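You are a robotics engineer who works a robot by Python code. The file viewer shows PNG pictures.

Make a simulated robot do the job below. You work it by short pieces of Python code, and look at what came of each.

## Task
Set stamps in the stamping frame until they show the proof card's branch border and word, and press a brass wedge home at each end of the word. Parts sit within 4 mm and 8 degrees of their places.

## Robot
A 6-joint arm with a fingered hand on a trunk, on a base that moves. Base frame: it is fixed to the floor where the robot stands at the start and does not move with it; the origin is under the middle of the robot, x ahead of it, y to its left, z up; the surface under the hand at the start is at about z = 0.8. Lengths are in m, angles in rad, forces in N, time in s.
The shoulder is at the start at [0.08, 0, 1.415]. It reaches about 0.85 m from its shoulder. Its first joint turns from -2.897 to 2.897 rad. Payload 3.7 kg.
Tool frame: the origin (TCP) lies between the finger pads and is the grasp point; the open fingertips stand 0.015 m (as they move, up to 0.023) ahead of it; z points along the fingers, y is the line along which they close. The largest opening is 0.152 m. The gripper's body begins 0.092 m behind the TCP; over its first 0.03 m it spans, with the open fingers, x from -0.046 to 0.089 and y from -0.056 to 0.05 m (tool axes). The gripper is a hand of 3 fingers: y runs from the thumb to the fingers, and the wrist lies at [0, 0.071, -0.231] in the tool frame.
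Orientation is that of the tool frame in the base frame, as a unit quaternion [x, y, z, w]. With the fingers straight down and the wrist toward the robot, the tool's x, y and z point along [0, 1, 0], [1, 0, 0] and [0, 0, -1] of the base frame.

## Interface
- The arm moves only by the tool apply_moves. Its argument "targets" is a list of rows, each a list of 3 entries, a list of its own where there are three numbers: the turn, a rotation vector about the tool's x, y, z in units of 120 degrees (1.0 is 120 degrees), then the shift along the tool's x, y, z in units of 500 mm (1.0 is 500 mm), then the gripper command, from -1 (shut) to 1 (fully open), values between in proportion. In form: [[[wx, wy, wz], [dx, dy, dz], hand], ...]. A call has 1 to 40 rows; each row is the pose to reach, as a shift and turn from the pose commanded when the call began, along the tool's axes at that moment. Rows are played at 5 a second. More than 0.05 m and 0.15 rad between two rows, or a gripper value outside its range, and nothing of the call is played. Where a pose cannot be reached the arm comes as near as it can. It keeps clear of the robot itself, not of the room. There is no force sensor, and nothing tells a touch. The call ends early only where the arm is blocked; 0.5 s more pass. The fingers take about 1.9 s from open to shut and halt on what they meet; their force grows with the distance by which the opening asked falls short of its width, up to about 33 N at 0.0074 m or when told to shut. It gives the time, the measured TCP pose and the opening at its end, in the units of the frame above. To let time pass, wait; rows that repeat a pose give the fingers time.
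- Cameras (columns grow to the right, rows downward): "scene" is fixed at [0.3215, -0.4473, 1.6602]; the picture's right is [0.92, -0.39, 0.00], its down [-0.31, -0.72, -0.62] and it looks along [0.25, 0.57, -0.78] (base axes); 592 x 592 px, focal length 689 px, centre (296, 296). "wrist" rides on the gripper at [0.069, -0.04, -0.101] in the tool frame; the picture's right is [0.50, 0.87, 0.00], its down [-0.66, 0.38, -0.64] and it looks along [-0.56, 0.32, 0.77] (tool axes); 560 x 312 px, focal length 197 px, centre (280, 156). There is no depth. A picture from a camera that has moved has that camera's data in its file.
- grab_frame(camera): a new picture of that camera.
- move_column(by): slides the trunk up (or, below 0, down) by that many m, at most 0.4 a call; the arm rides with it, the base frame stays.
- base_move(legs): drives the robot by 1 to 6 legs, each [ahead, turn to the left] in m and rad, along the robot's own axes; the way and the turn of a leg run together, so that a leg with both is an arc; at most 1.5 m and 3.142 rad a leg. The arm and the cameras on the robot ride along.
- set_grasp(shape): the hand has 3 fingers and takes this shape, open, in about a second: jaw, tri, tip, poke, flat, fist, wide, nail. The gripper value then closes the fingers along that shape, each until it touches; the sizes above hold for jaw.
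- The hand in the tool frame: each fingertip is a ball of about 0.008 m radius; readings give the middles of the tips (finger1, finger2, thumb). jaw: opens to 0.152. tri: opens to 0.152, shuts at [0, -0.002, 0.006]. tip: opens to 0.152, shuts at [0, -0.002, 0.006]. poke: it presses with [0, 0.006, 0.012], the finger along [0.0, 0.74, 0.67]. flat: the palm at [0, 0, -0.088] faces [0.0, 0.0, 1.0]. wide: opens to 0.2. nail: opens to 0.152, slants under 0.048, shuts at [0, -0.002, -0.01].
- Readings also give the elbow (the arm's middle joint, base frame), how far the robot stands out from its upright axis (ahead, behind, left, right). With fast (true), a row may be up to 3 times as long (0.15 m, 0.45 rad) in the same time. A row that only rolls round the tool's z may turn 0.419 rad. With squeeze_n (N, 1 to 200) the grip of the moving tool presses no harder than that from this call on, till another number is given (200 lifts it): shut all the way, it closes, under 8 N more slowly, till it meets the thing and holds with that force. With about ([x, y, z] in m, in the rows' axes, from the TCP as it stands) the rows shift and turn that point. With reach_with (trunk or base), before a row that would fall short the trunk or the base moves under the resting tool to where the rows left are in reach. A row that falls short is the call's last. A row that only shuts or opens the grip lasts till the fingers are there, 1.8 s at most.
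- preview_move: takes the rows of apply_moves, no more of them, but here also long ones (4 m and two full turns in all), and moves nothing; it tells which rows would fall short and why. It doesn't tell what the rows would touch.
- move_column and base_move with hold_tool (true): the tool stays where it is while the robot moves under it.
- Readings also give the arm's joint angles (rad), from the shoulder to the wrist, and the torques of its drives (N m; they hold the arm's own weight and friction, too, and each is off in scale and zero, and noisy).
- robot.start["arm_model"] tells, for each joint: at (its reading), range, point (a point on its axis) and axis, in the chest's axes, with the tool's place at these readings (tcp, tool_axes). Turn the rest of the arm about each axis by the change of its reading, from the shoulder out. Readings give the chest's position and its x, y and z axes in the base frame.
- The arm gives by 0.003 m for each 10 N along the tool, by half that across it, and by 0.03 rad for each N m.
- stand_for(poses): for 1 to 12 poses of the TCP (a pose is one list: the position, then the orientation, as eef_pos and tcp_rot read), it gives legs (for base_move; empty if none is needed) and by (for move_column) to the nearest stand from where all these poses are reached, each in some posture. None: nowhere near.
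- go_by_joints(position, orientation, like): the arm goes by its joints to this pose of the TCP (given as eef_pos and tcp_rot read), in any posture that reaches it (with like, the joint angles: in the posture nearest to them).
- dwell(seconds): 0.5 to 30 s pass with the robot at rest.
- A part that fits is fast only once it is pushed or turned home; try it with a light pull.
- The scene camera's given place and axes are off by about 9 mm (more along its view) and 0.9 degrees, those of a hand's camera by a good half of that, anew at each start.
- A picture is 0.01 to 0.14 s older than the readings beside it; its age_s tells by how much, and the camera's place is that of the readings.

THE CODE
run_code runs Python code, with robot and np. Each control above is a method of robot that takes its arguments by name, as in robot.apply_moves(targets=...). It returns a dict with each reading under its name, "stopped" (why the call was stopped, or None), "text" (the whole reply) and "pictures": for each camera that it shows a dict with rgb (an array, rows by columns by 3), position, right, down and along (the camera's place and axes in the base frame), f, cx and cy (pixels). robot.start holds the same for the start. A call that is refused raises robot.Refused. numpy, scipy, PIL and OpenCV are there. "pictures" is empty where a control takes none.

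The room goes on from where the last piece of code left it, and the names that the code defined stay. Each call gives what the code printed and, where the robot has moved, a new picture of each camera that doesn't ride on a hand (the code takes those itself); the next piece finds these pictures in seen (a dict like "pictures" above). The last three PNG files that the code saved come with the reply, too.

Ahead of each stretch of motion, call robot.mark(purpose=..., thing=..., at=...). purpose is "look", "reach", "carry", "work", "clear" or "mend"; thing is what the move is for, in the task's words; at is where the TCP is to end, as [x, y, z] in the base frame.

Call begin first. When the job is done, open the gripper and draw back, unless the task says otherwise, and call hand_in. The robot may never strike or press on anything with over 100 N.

Request:
begin()

```text
The code runs in /workdir/runs/start0.
clock: 0.0
eef_pos: [0.4888, 0.3479, 1.0555]
tcp_rot: [0.707, 0.707, 0.0, 0.0]
grip_width: 0.1519
shape: jaw
fingertips: [[0.0728, 0.042, 0.0059], [-0.073, 0.0419, 0.0061], [-0.0003, -0.0839, 0.0056]]
joint angles: [-0.628, 1.316, 0.0, 0.093, 0.422, -1.97, 0.681]
joint torques: [-0.25, 18.03, -0.67, 3.46, 0.38, -0.43, -0.2]
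elbow: [0.3545, 0.1978, 1.3615]
trunk travel left (down, up): [-0.775, 0.065]
robot x, y, heading: [-0.004, -0.0007, 0.001]
stands out: [0.621, 0.268, 0.443, 0.304]
chest position: [0.0004, -0.0005, 1.4158]
chest axes: [[1.0, 0.0, 0.0], [0.0, 1.0, -0.0001], [0.0, 0.0001, 1.0]]
at 0 s; pictures: scene
```

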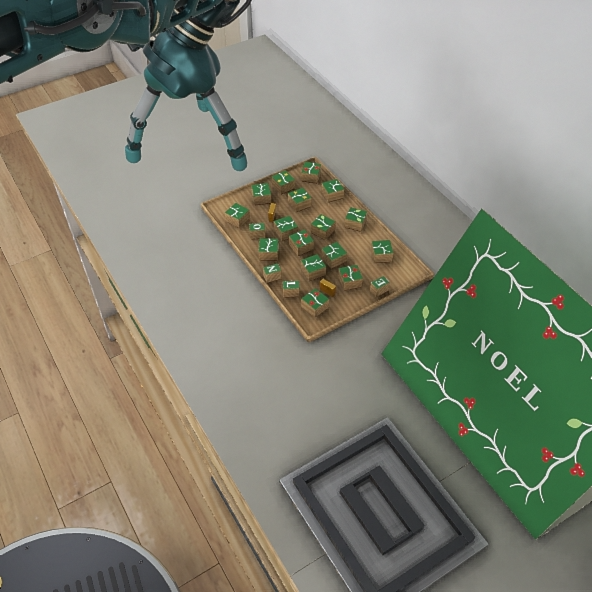

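```python
import numpy as np, cv2
from PIL import Image
print(robot.start.keys())
print(robot.start['text'])
for k,v in robot.start.items():
    if k not in('text','pictures'): print(k,v)
for k,p in robot.start['pictures'].items():
    print(k,{a:b for a,b in p.items() if a!='rgb'})
r=robot.grab_frame(camera='wrist')
print(r['text'])
p=r['pictures']['wrist']; print({a:b for a,b in p.items() if a!='rgb'})
Image.fromarray(p['rgb']).resize((1680,936),Image.LANCZOS).save('w0.png')
s=robot.start['pictures']['scene']['rgb']
Image.fromarray(s[140:360,190:450]).resize((1300,1100),Image.LANCZOS).save('s0.png')
Image.fromarray(s[190:592,260:592]).resize((1162,1407),Image.LANCZOS).save('s1.png')
```

```text
dict_keys(['stopped', 'text', 'clock', 'eef_pos', 'tcp_rot', 'grip_width', 'shape', 'fingertips', 'joint angles', 'joint torques', 'elbow', 'trunk travel left (down, up)', 'robot x, y, heading', 'stands out', 'chest position', 'chest axes', 'pictures', 'arm_model'])
clock: 0.0
eef_pos: [0.4888, 0.3479, 1.0555]
tcp_rot: [0.707, 0.707, 0.0, 0.0]
grip_width: 0.1519
shape: jaw
fingertips: [[0.0728, 0.042, 0.0059], [-0.073, 0.0419, 0.0061], [-0.0003, -0.0839, 0.0056]]
joint angles: [-0.628, 1.316, 0.0, 0.093, 0.422, -1.97, 0.681]
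joint torques: [-0.25, 18.03, -0.67, 3.46, 0.38, -0.43, -0.2]
elbow: [0.3545, 0.1978, 1.3615]
trunk travel left (down, up): [-0.775, 0.065]
robot x, y, heading: [-0.004, -0.0007, 0.001]
stands out: [0.621, 0.268, 0.443, 0.304]
chest position: [0.0004, -0.0005, 1.4158]
chest axes: [[1.0, 0.0, 0.0], [0.0, 1.0, -0.0001], [0.0, 0.0001, 1.0]]
stopped None
clock 0.0
eef_pos [0.4888, 0.3479, 1.0555]
tcp_rot [0.707, 0.707, 0.0, 0.0]
grip_width 0.1519
shape jaw
fingertips [[0.0728, 0.042, 0.0059], [-0.073, 0.0419, 0.0061], [-0.0003, -0.0839, 0.0056]]
joint angles [-0.628, 1.316, 0.0, 0.093, 0.422, -1.97, 0.681]
joint torques [-0.25, 18.03, -0.67, 3.46, 0.38, -0.43, -0.2]
elbow [0.3545, 0.1978, 1.3615]
trunk travel left (down, up) [-0.775, 0.065]
robot x, y, heading [-0.004, -0.0007, 0.001]
stands out [0.621, 0.268, 0.443, 0.304]
chest position [0.0004, -0.0005, 1.4158]
chest axes [[1.0, 0.0, 0.0], [0.0, 1.0, -0.0001], [0.0, 0.0001, 1.0]]
arm_model {'at': [-0.62762, 1.31633, 0.0, 0.09198, 0.42237, -1.97083, 0.68033], 'range': [[-2.86234, 2.86234], [-1.15192, 2.16421], [0.0, 0.0], [0.03491, 2.56563], [-2.86234, 2.86234], [-2.00713, 0.95993], [-3.00197, 3.00197]], 'point': [[0.0799, -0.0002, 0.0983], [0.0799, -0.0002, 0.0001], [0.1602, 0.058, -0.0257], [0.3545, 0.199, -0.0519], [0.4168, 0.2442, -0.1], [0.5589, 0.3473, -0.1288], [0.5139, 0.3473, -0.1824]], 'axis': [[0.0, 0.0001, -1.0], [0.5872, -0.8094, -0.0001], [0.0, 0.0, 0.0], [0.5872, -0.8094, -0.0001], [0.7988, 0.5795, -0.1616], [0.482, -0.7772, -0.4045], [-0.6427, 0.0002, -0.7662]], 'slides': [False, False, False, False, False, False, False], 'tcp': [0.4882, 0.3474, -0.3593], 'tool_axes': [[0.0, 1.0, 0.0003], [1.0, 0.0, 0.0002], [0.0002, 0.0003, -1.0]]}
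scene {'position': array([ 0.3215, -0.4473,  1.6602]), 'right': array([ 0.9193, -0.3937,  0.    ]), 'down': array([-0.3075, -0.718 , -0.6244]), 'along': array([ 0.2458,  0.574 , -0.7811]), 'f': 689.3, 'cx': 296.0, 'cy': 296.0, 'age_s': 0.045}
wrist {'position': array([0.4475, 0.4171, 1.1562]), 'right': array([0.8657, 0.5006, 0.0013]), 'down': array([ 0.3823, -0.6627,  0.644 ]), 'along': array([ 0.3233, -0.557 , -0.765 ]), 'f': 197.3, 'cx': 280.0, 'cy': 156.0, 'age_s': 0.029}
taken
{'position': array([0.4475, 0.4171, 1.1562]), 'right': array([0.8657, 0.5006, 0.0013]), 'down': array([ 0.3823, -0.6627,  0.644 ]), 'along': array([ 0.3233, -0.557 , -0.765 ]), 'f': 197.3, 'cx': 280.0, 'cy': 156.0, 'age_s': 0.029}
at 0 s; pictures: w0.png, s0.png, s1.png
```

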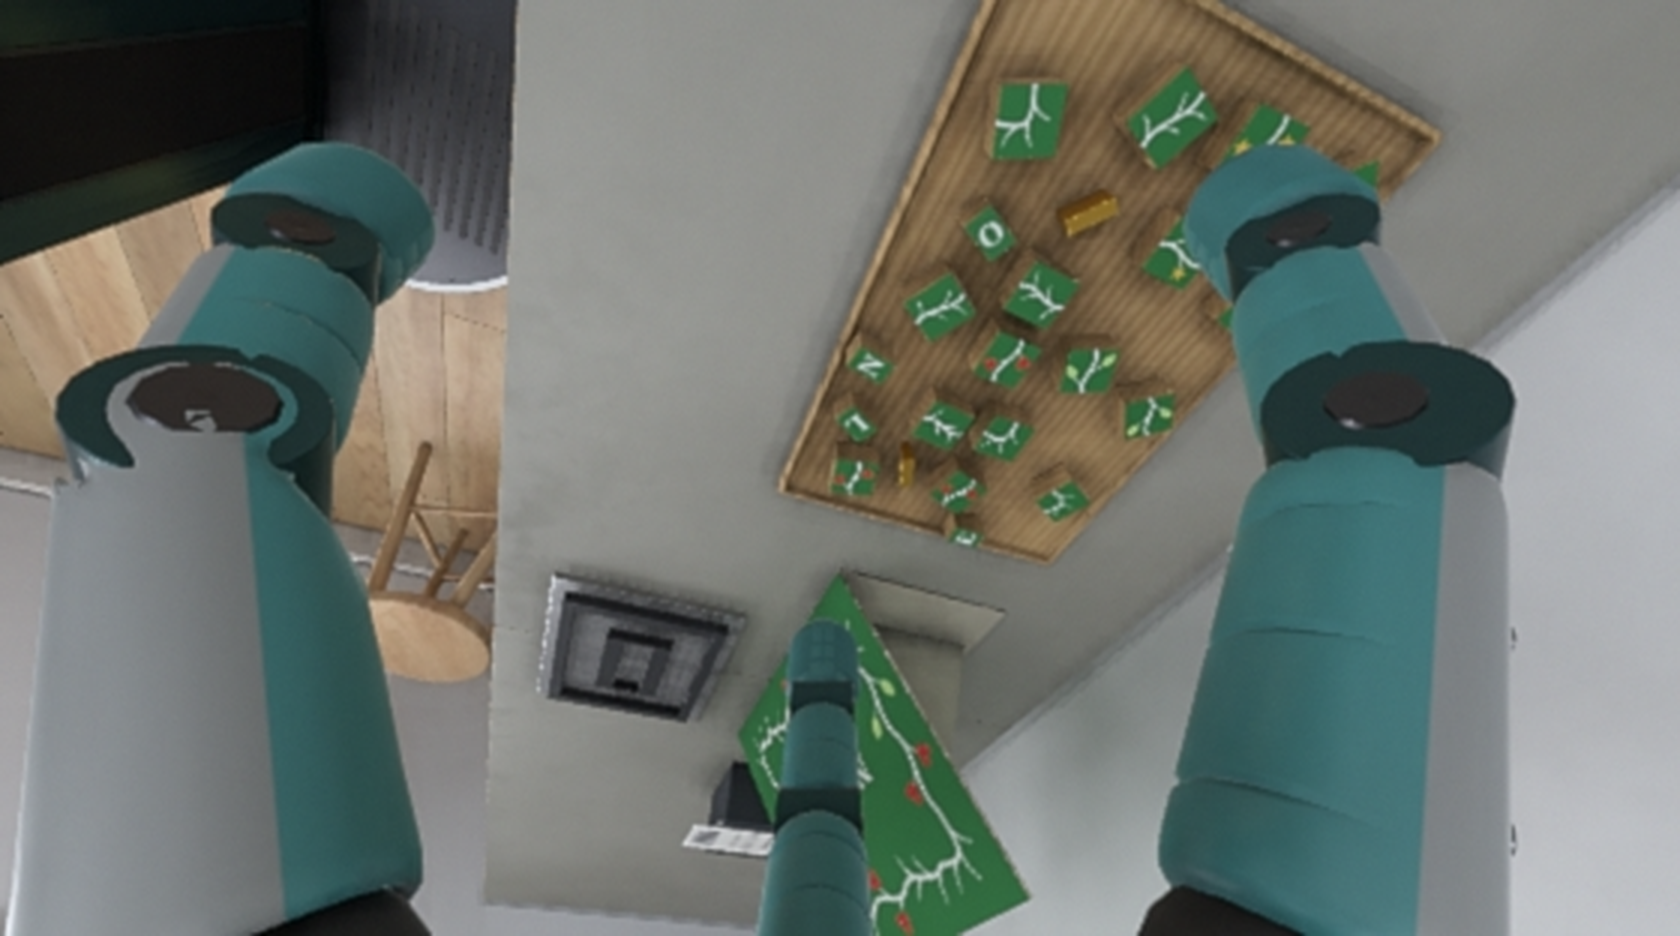

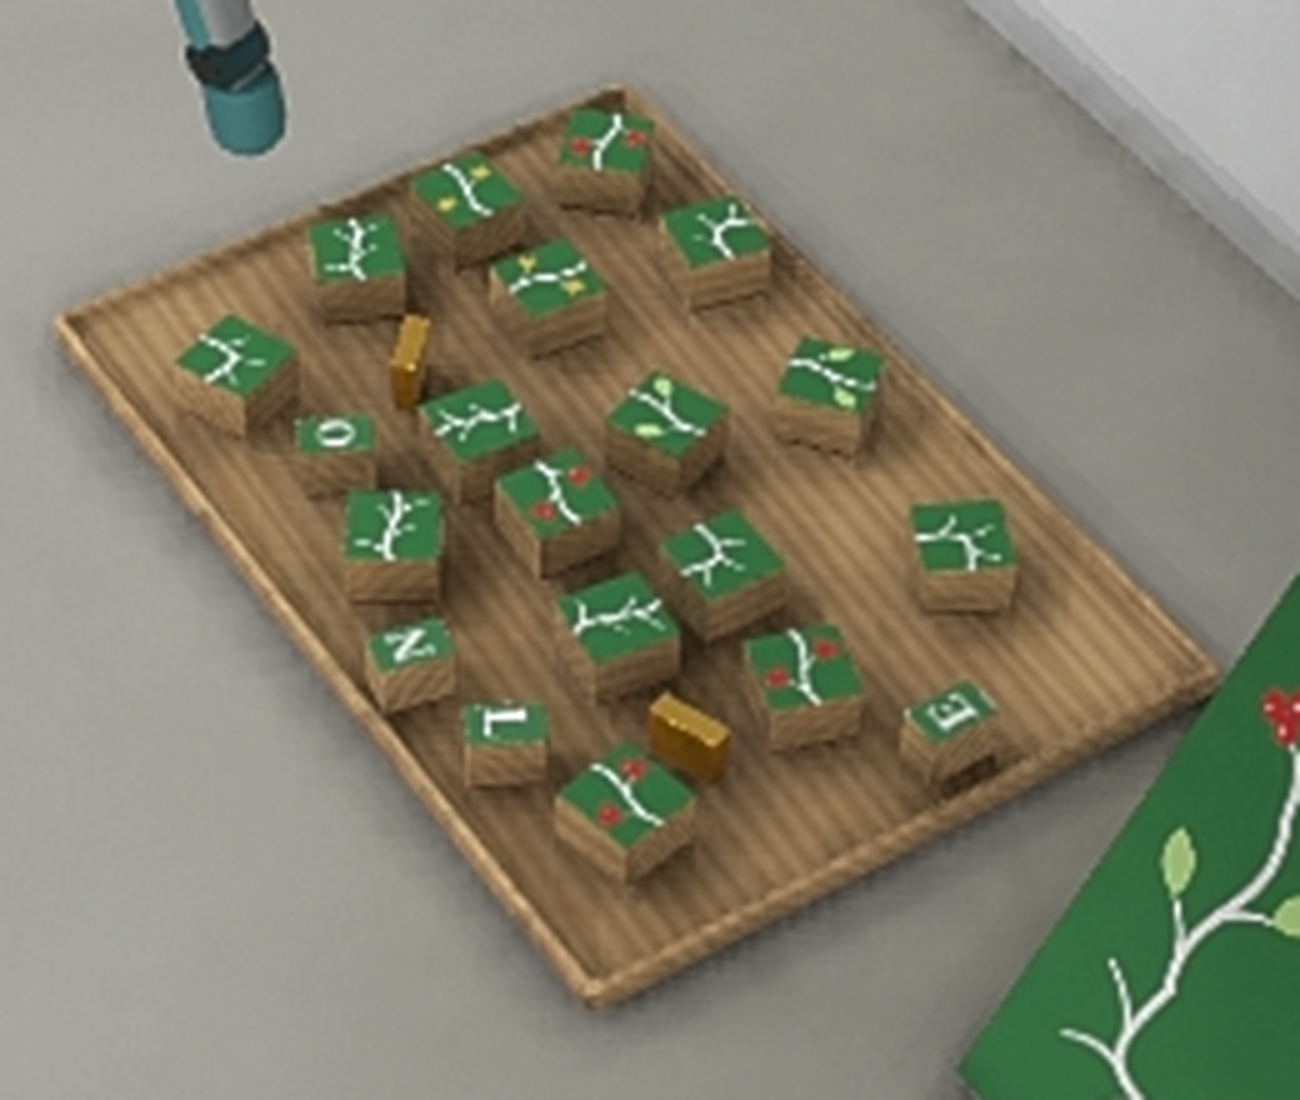

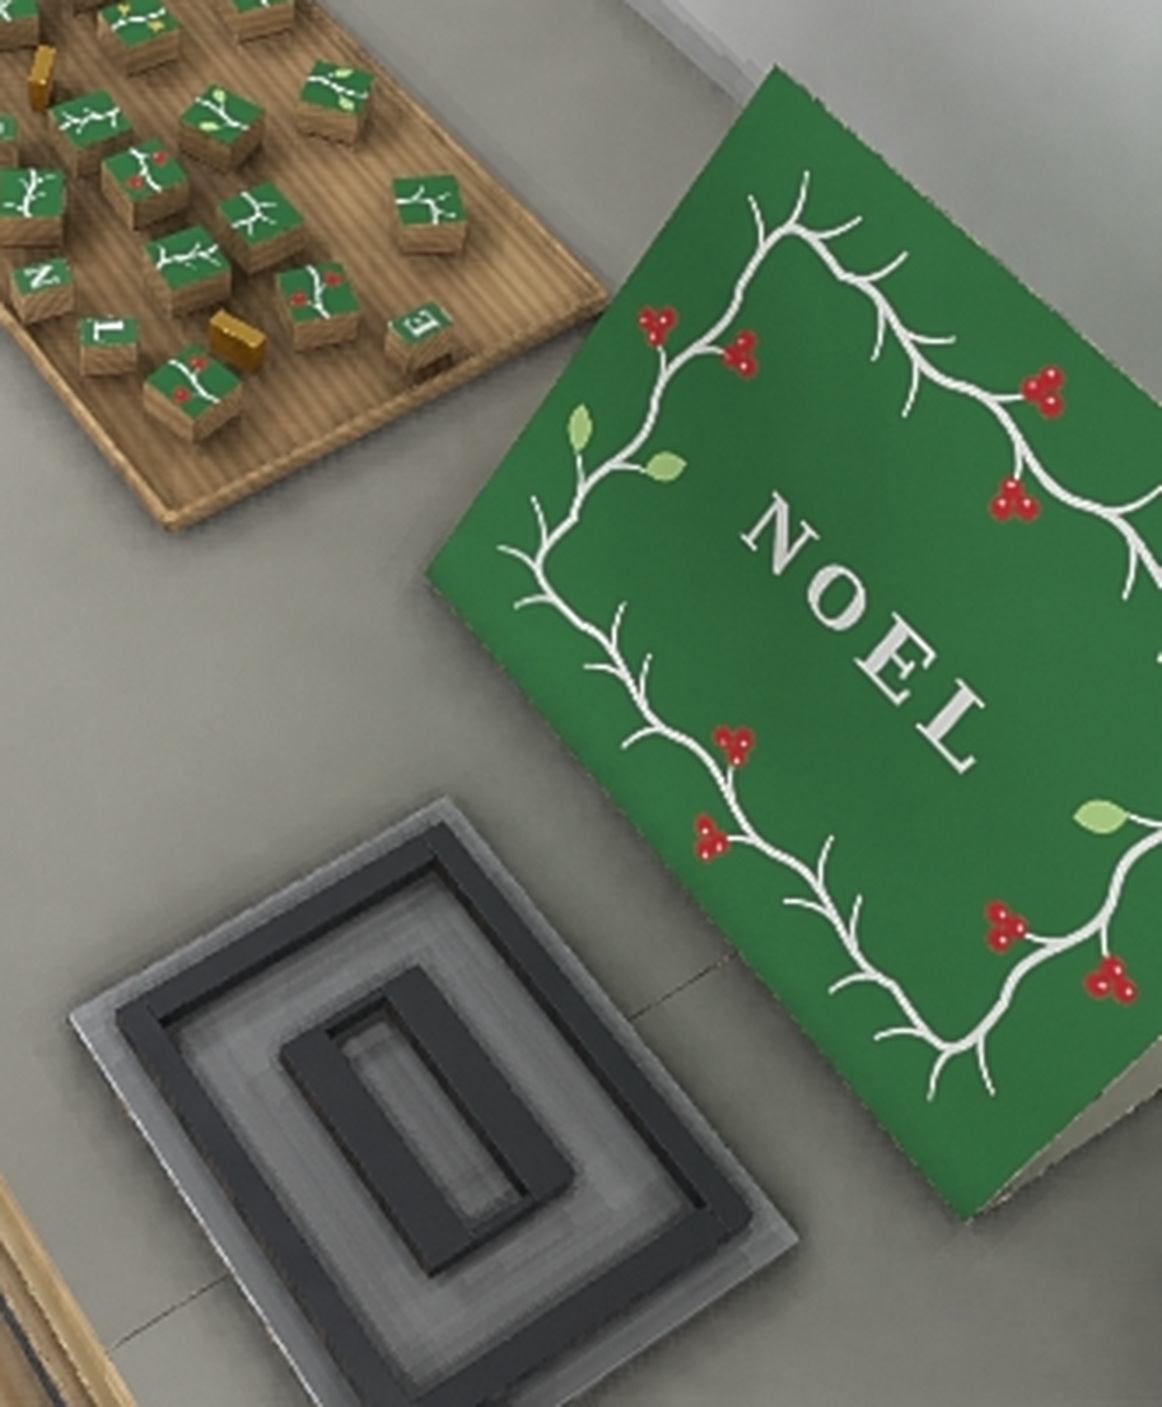

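```python
from scipy.spatial.transform import Rotation as Rot
S0=robot.start['pictures']['scene']; W0=p
def proj(c,P):
    P=np.asarray(P,float); d=P-c['position']
    z=d@c['along']
    return np.stack([c['cx']+c['f']*(d@c['right'])/z, c['cy']+c['f']*(d@c['down'])/z],-1)
def ray(c,uv):
    uv=np.asarray(uv,float)
    return c['along']+((uv[...,0:1]-c['cx'])/c['f'])*c['right']+((uv[...,1:2]-c['cy'])/c['f'])*c['down']
def bp(c,uv,z):
    d=ray(c,uv); t=(z-c['position'][2])/d[...,2:3]
    return c['position']+t*d
def ortho(c,x0,x1,y0,y1,z,res=0.0004,img=None,grid=0.02):
    # image up = +x, image left = +y
    xs=np.arange(x1,x0,-res); ys=np.arange(y1,y0,-res)
    X,Y=np.meshgrid(xs,ys,indexing='ij')
    uv=proj(c,np.stack([X,Y,np.full_like(X,z)],-1)).astype(np.float32)
    im=cv2.remap(c['rgb'] if img is None else img,uv[...,0]-0.5,uv[...,1]-0.5,cv2.INTER_CUBIC)
    im=np.ascontiguousarray(im)
    if grid:
        for x in np.arange(np.ceil(x0/grid)*grid,x1,grid):
            r_=int((x1-x)/res); cv2.line(im,(0,r_),(8,r_),(255,255,0),1); cv2.putText(im,'%.2f'%x,(10,r_+4),0,0.4,(255,255,0),1)
        for y in np.arange(np.ceil(y0/grid)*grid,y1,grid):
            c_=int((y1-y)/res); cv2.line(im,(c_,0),(c_,8),(255,255,0),1); cv2.putText(im,'%.2f'%y,(c_-16,20),0,0.4,(255,255,0),1)
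    return im
def save(im,n): Image.fromarray(im).save(n)
# several still frames averaged
fr=[robot.grab_frame(camera='scene')['pictures']['scene']['rgb'].astype(float) for i in range(6)]
S0=dict(S0); S0['rgb']=np.mean(fr,0).round().astype(np.uint8)
fr=[robot.grab_frame(camera='wrist')['pictures']['wrist']['rgb'].astype(float) for i in range(6)]
W0=dict(W0); W0['rgb']=np.mean(fr,0).round().astype(np.uint8)
for uv in [(201,206),(315,157),(435,274),(309,341),(280,481),(387,418),(488,544),(382,354),(536,539),(482,208)]:
    print(uv,bp(S0,uv,0.8).round(3))
save(ortho(S0,0.42,0.80,0.0,0.48,0.825),'a.png')
save(ortho(W0,0.42,0.80,0.0,0.48,0.825),'b.png')
save(ortho(S0,0.34,0.64,-0.36,-0.02,0.815,res=0.0003),'c.png')
```

```text
(201, 206) [0.517 0.44  0.8  ]
(315, 157) [0.759 0.482 0.8  ]
(435, 274) [0.82  0.138 0.8  ]
(309, 341) [0.576 0.097 0.8  ]
(280, 481) [ 0.45  -0.093  0.8  ]
(387, 418) [ 0.623 -0.066  0.8  ]
(488, 544) [ 0.656 -0.271  0.8  ]
(382, 354) [0.667 0.032 0.8  ]
(536, 539) [ 0.715 -0.289  0.8  ]
(482, 208) [0.975 0.239 0.8  ]
at 0 s; pictures: a.png, b.png, c.png
```

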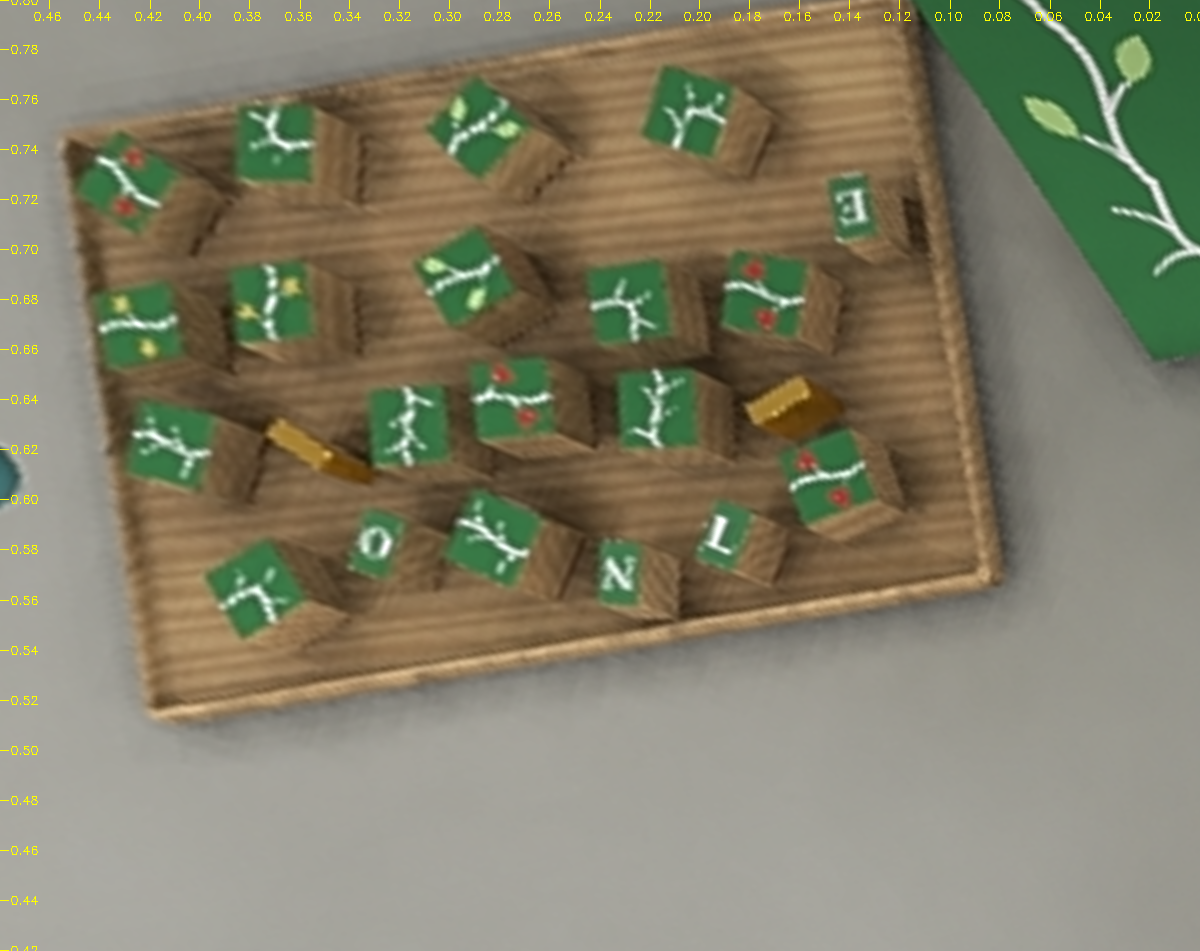

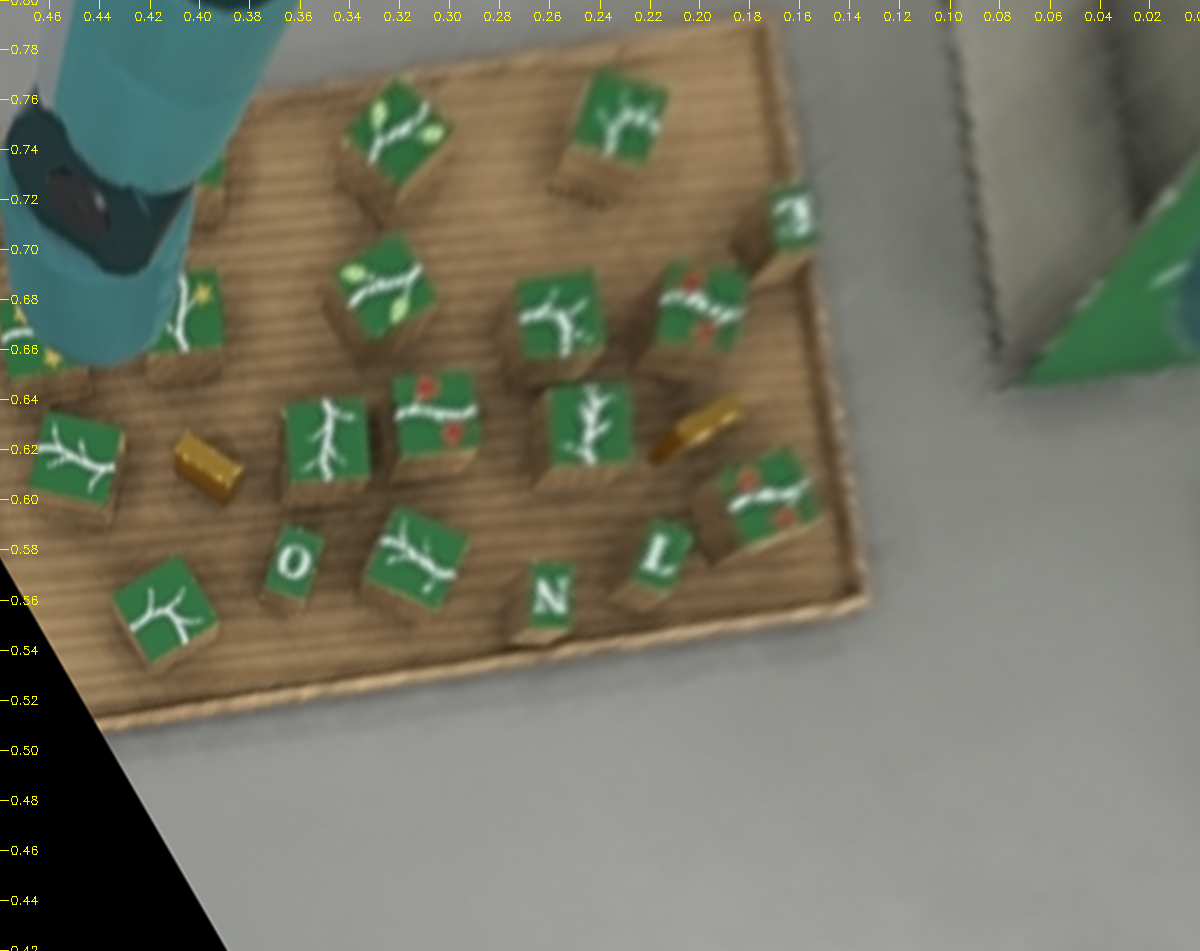

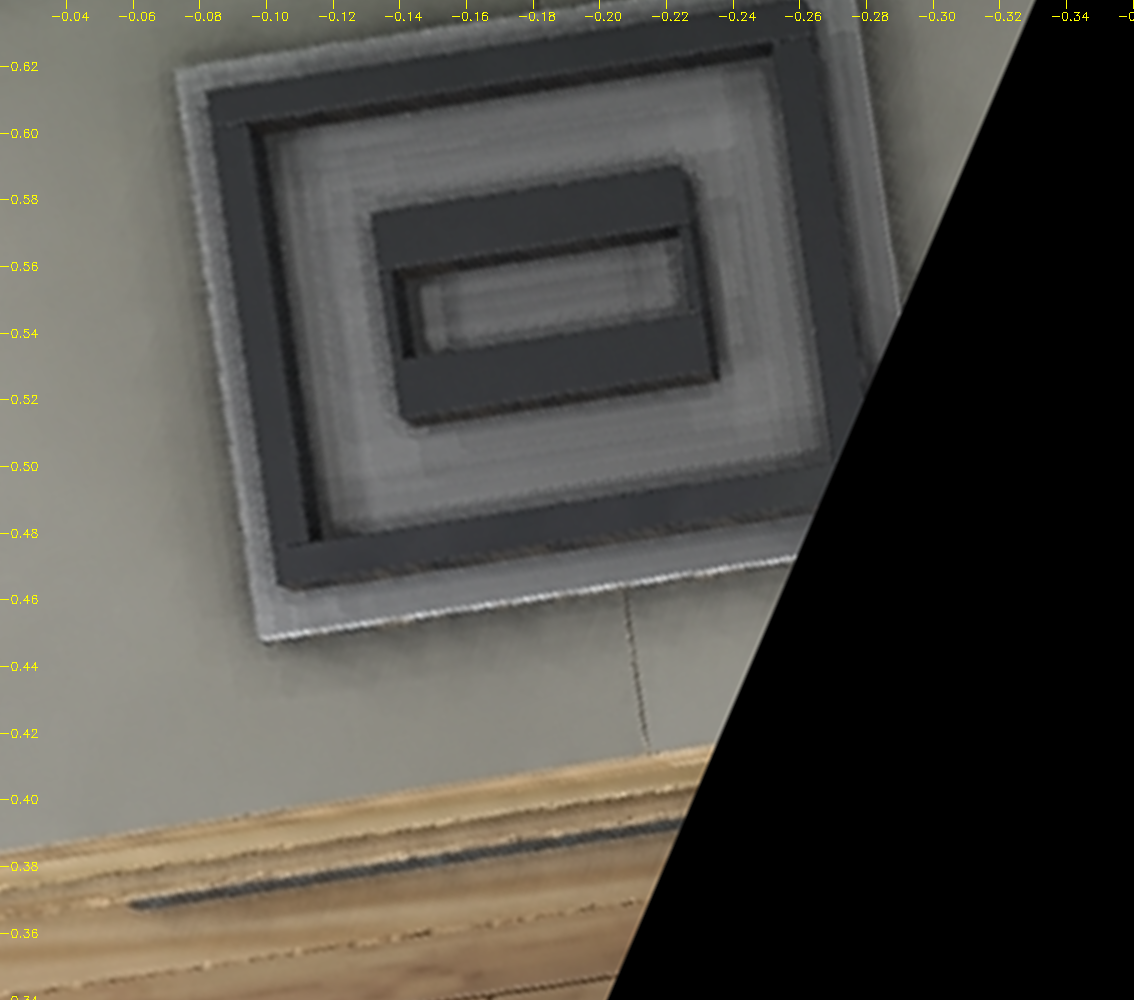

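```python
# card corners in the scene picture (from enlarged crop s1: scale 3.5, origin 260,190)
def c2s(x,y): return np.array([260+x/3.5,190+y/3.5])
BL=c2s(425,577); BR=c2s(967,1225); TL=c2s(777,64)
pBL=bp(S0,BL,0.795); pBR=bp(S0,BR,0.795)
ex=(pBR-pBL); Wc=np.linalg.norm(ex); ex/=Wc
d=ray(S0,TL); t=((pBL-S0['position'])@ex)/(d@ex); pTL=S0['position']+t*d
ey=pTL-pBL; Hc=np.linalg.norm(ey); ey/=Hc
print(pBL,pBR,pTL,Wc,Hc,ey)
res=0.00025
U,V=np.meshgrid(np.arange(0,Wc,res),np.arange(Hc,0,-res))
P=pBL+U[...,None]*ex+V[...,None]*ey
uv=proj(S0,P).astype(np.float32)
card=cv2.remap(S0['rgb'],uv[...,0]-.5,uv[...,1]-.5,cv2.INTER_CUBIC)
save(card,'card.png')
save(ortho(S0,0.53,0.79,0.11,0.46,0.825,res=0.00022,grid=0),'a.png')
save(ortho(W0,0.52,0.78,0.14,0.49,0.825,res=0.00022,grid=0),'b.png')
```

```text
[0.66728035 0.03371377 0.795     ] [ 0.71641369 -0.28965031  0.795     ] [0.79912388 0.05374665 1.03144455] 0.3270755557839472 0.2714591210049225 [0.48568463 0.07379703 0.87101345]
at 0 s; pictures: card.png, a.png, b.png
```

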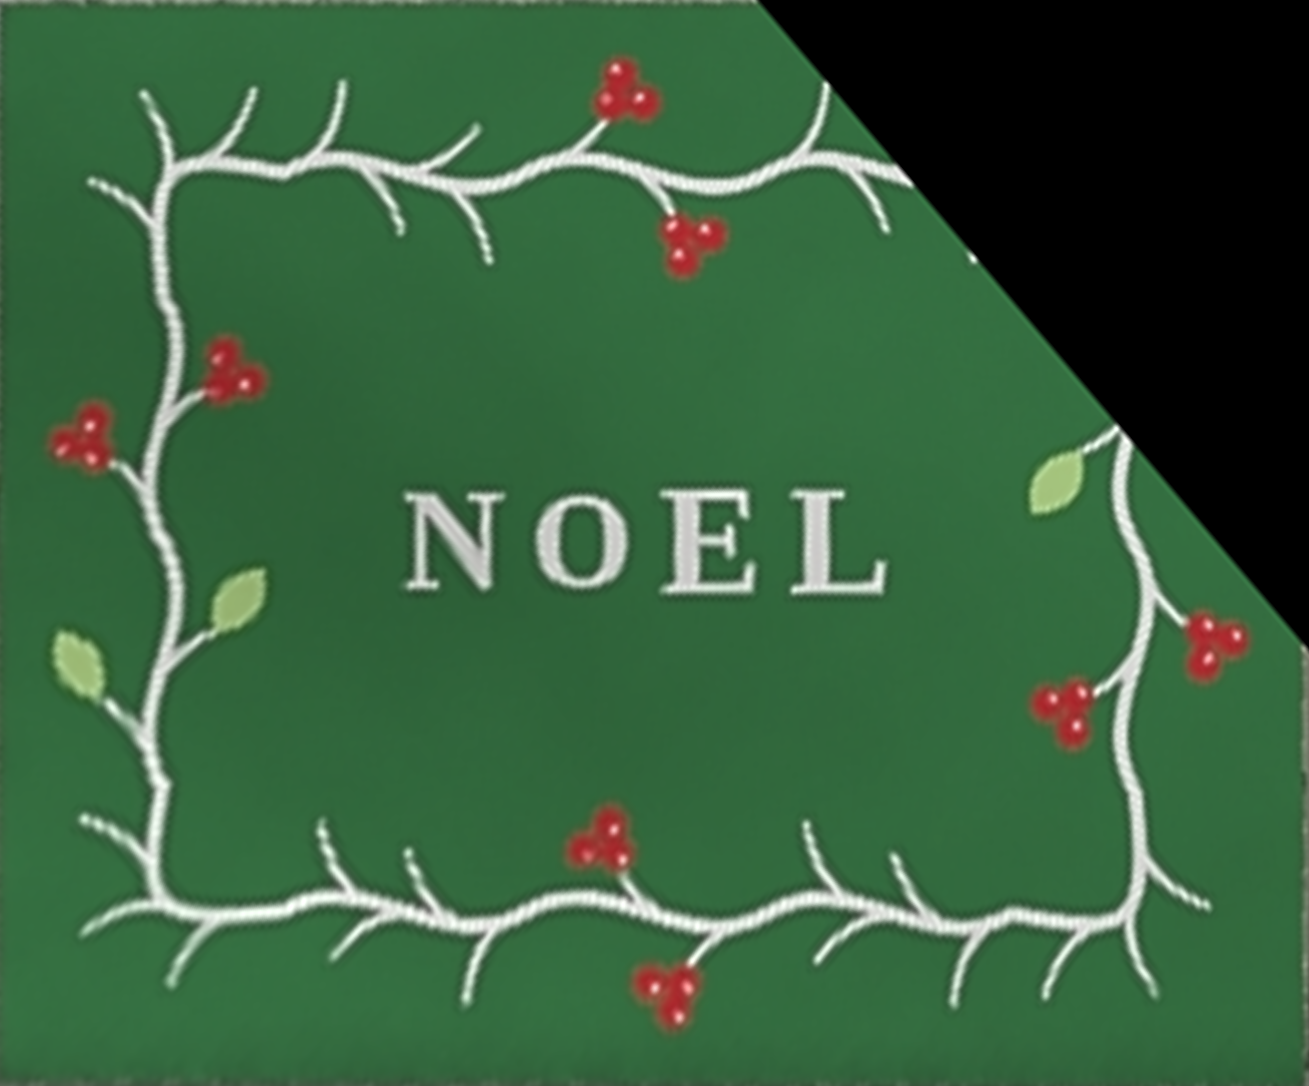

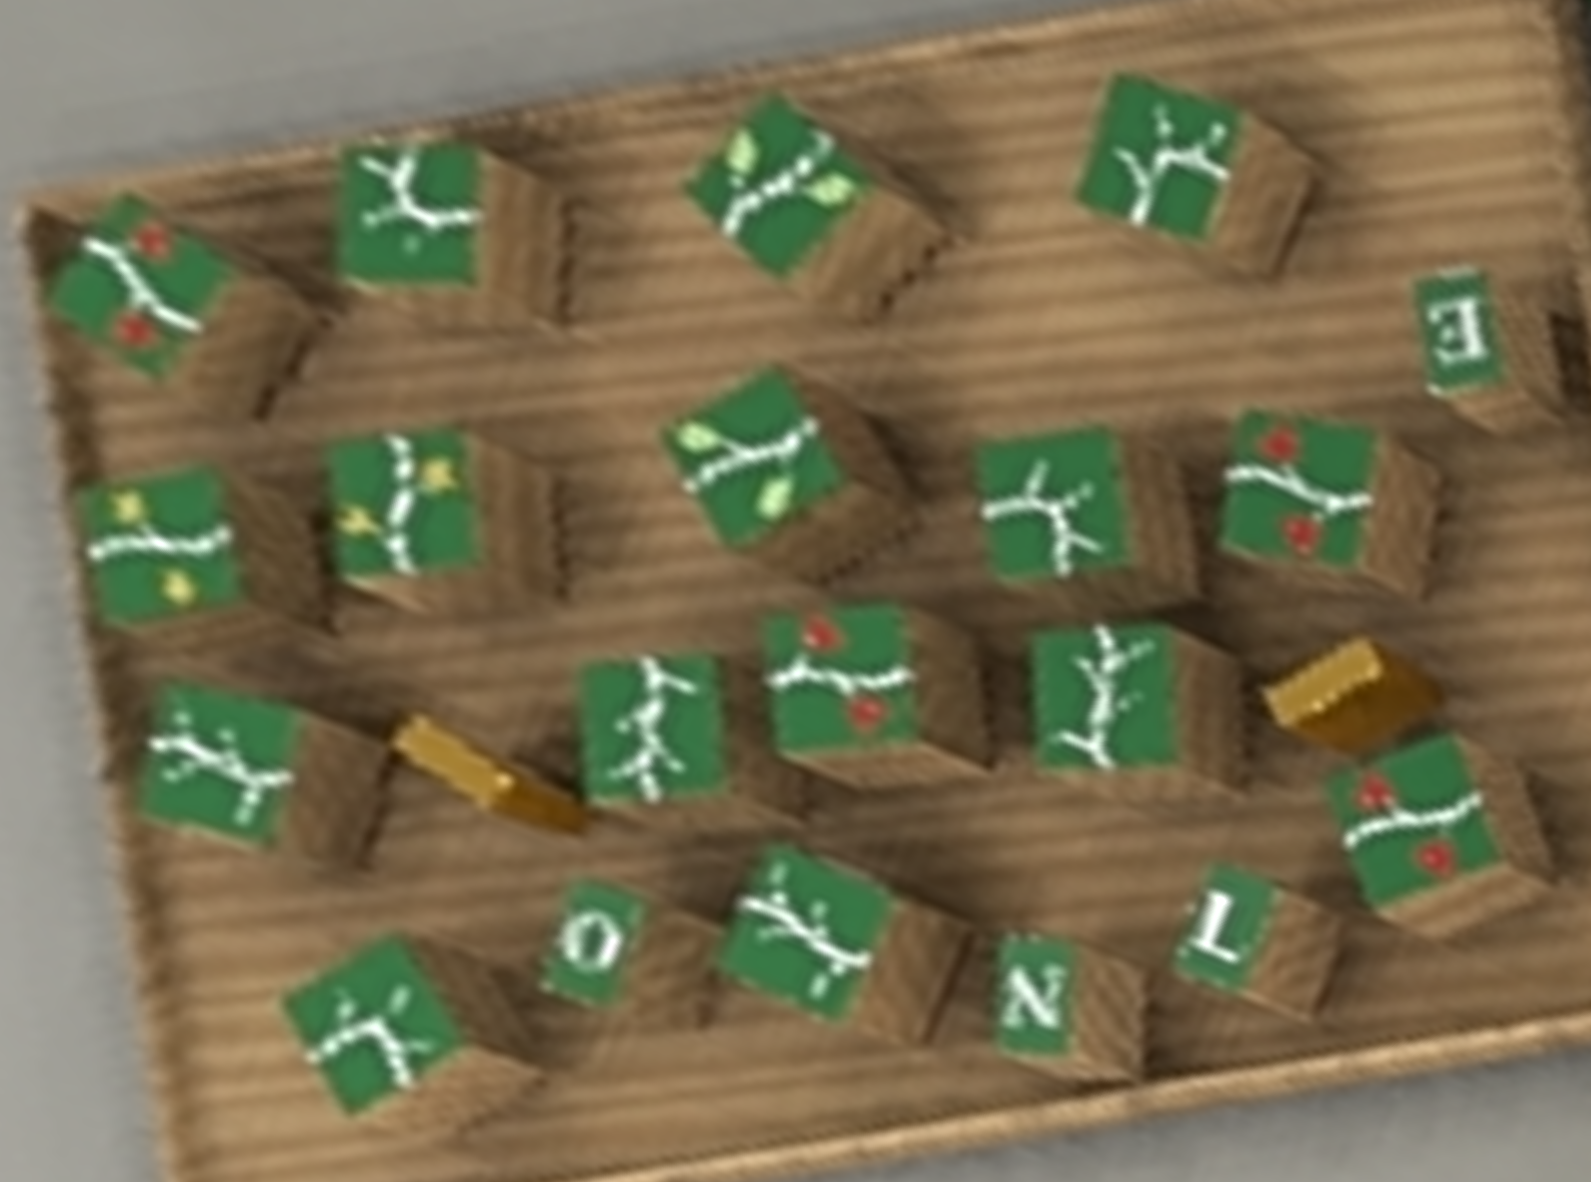

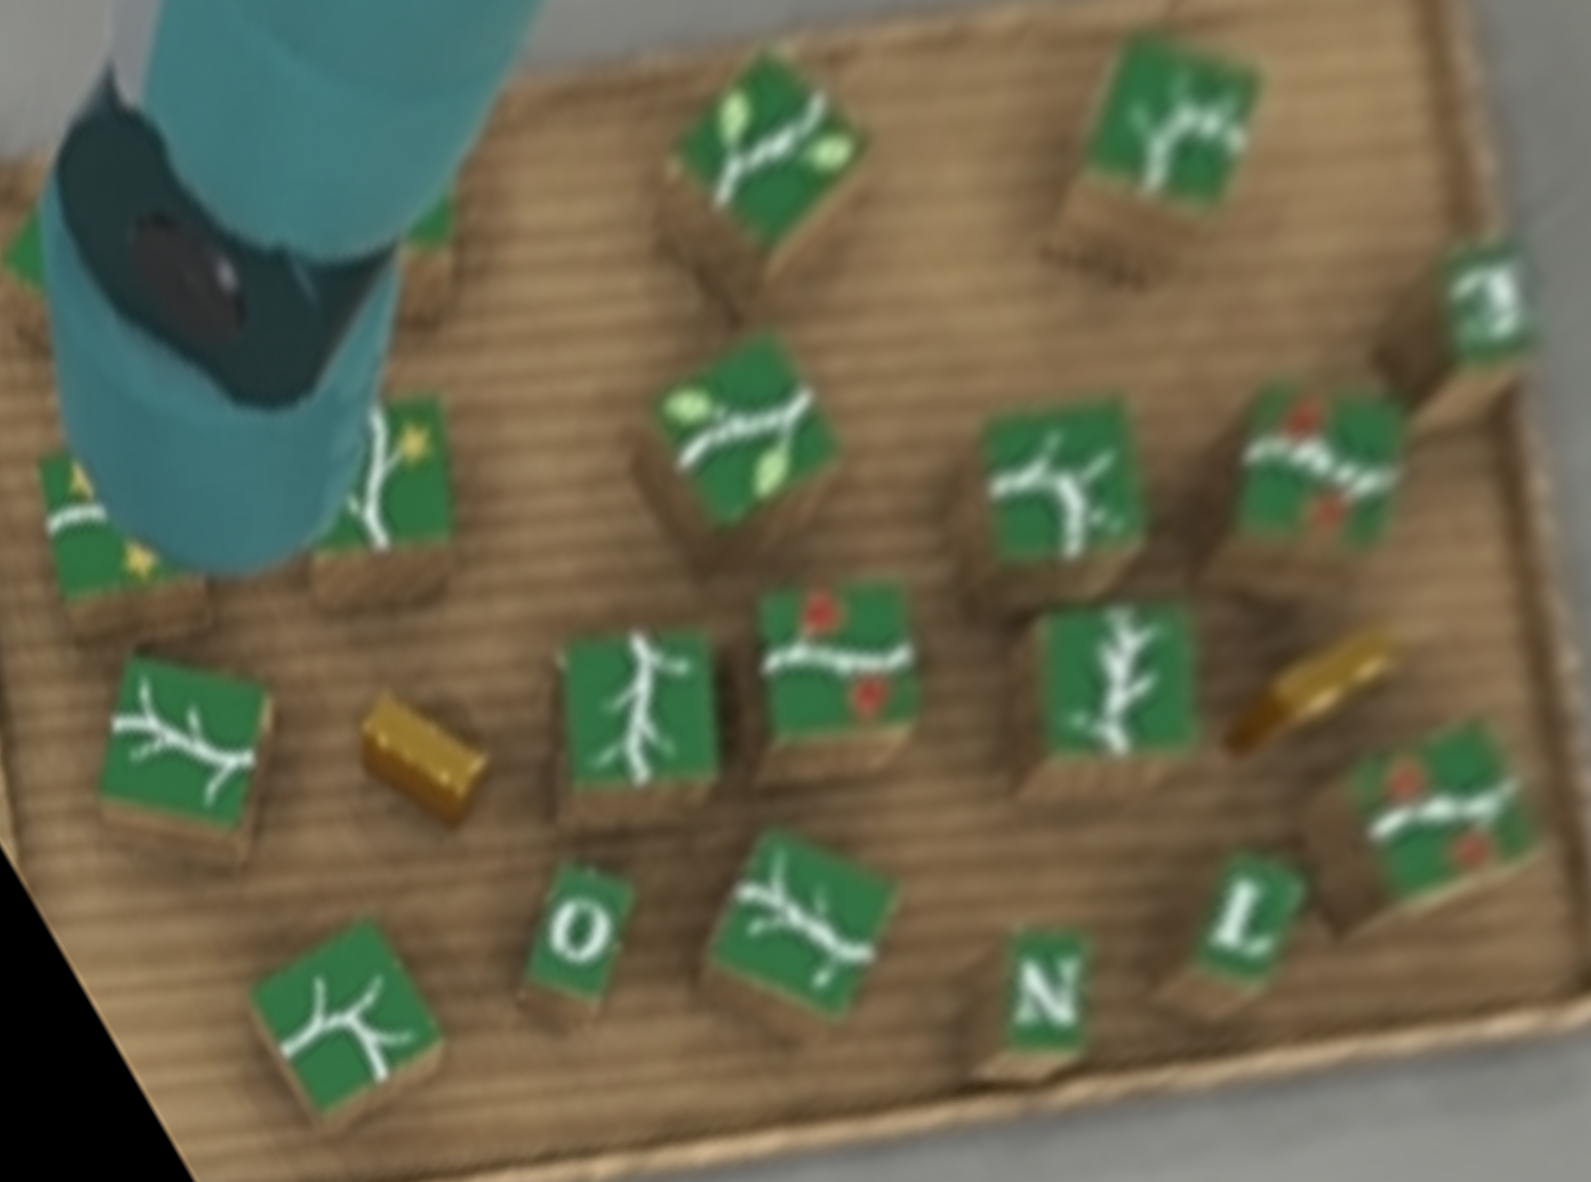

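```python
AM=robot.start['arm_model']
q0=np.array(AM['at']); PT=np.array(AM['point']); AX=np.array(AM['axis']); RNG=np.array(AM['range'])
JI=[0,1,3,4,5,6]
for j in JI: AX[j]/=np.linalg.norm(AX[j])
R0=np.array(AM['tool_axes']).T; T0=np.array(AM['tcp'])
def rod(a,t):
    K=np.array([[0,-a[2],a[1]],[a[2],0,-a[0]],[-a[1],a[0],0]])
    return np.eye(3)+np.sin(t)*K+(1-np.cos(t))*K@K
def fk(q,full=False):
    R=np.eye(3); t=np.zeros(3); pts=[]; axs=[]
    for j in JI:
        pts.append(R@PT[j]+t); axs.append(R@AX[j])
        Rj=rod(AX[j],q[j]-q0[j]); tj=PT[j]-Rj@PT[j]
        t=R@tj+t; R=R@Rj
    if full: return R@T0+t,R@R0,np.array(pts),np.array(axs)
    return R@T0+t,R@R0
qz=np.zeros(7); qz[1]=np.pi/2
print(np.round(fk(qz,True)[2],4)); print(np.round(fk(qz,True)[3],4)); print(fk(qz))
Image.fromarray(S0['rgb'][0:190,90:280]).resize((1140,1140),Image.LANCZOS).save('a.png')
for z in (0.1,0.2,0.3,0.4):
    P=bp(S0,np.array([(2,548),(40,532),(80,528),(130,541),(160,565),(177,590)]),z)
    print(z,np.round(np.hypot(P[:,0],P[:,1]),3))
print(bp(S0,np.array([(16,114),(80,232),(160,358),(230,475),(296,590)]),0.79).round(3))
Image.fromarray(S0['rgb'][100:592,0:330]).resize((990,1476),Image.LANCZOS).save('b.png')
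def Rdown(yaw):  # yaw: heading of tool y in the base frame
    y=np.array([np.cos(yaw),np.sin(yaw),0]); z=np.array([0,0,-1.]); return np.stack([np.cross(y,z),y,z],1)
def pose7(p,yaw): return list(map(float,p))+list(map(float,Rot.from_matrix(Rdown(yaw)).as_quat()))
for poses in ([pose7([0.56,0.4,0.83],0)],[pose7([0.72,0.44,0.83],np.pi),pose7([0.6,-0.24,0.83],np.pi)],[pose7([0.72,0.44,0.83],0)]):
    try: print(robot.stand_for(poses=poses)['text'])
    except Exception as e: print(e)
```

```text
[[ 7.990e-02 -2.000e-04  9.830e-02]
 [ 7.990e-02 -2.000e-04  1.000e-04]
 [ 4.213e-01 -2.000e-04  3.520e-02]
 [ 5.050e-01 -2.000e-04  1.000e-04]
 [ 6.829e-01 -2.000e-04  1.000e-04]
 [ 7.529e-01 -2.000e-04  1.000e-04]]
[[ 0.e+00  1.e-04 -1.e+00]
 [-0.e+00 -1.e+00 -1.e-04]
 [-0.e+00 -1.e+00 -1.e-04]
 [ 1.e+00 -0.e+00  1.e-04]
 [-0.e+00 -1.e+00  0.e+00]
 [ 1.e+00 -0.e+00  1.e-04]]
(array([ 9.04969176e-01, -1.82801935e-04,  9.40979173e-02]), array([[-1.58691868e-05, -6.42920934e-01,  7.65932611e-01],
       [ 1.00000004e+00, -4.49457052e-05, -1.70588435e-05],
       [ 4.54388231e-05,  7.65932576e-01,  6.42920963e-01]]))
0.1 [0.304 0.297 0.285 0.273 0.265 0.261]
0.2 [0.252 0.25  0.248 0.251 0.256 0.261]
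0.3 [0.201 0.207 0.216 0.236 0.252 0.265]
0.4 [0.151 0.168 0.19  0.227 0.253 0.272]
[[ 0.256  0.857  0.79 ]
 [ 0.305  0.472  0.79 ]
 [ 0.36   0.163  0.79 ]
 [ 0.393 -0.055  0.79 ]
 [ 0.417 -0.225  0.79 ]]
legs: None
by: None
legs: [[0.0, 1.107], [0.1677, 0.0], [0.0, -1.107]]
by: -0.3
legs: None
by: None
at 0 s; pictures: scene, a.png, b.png
```

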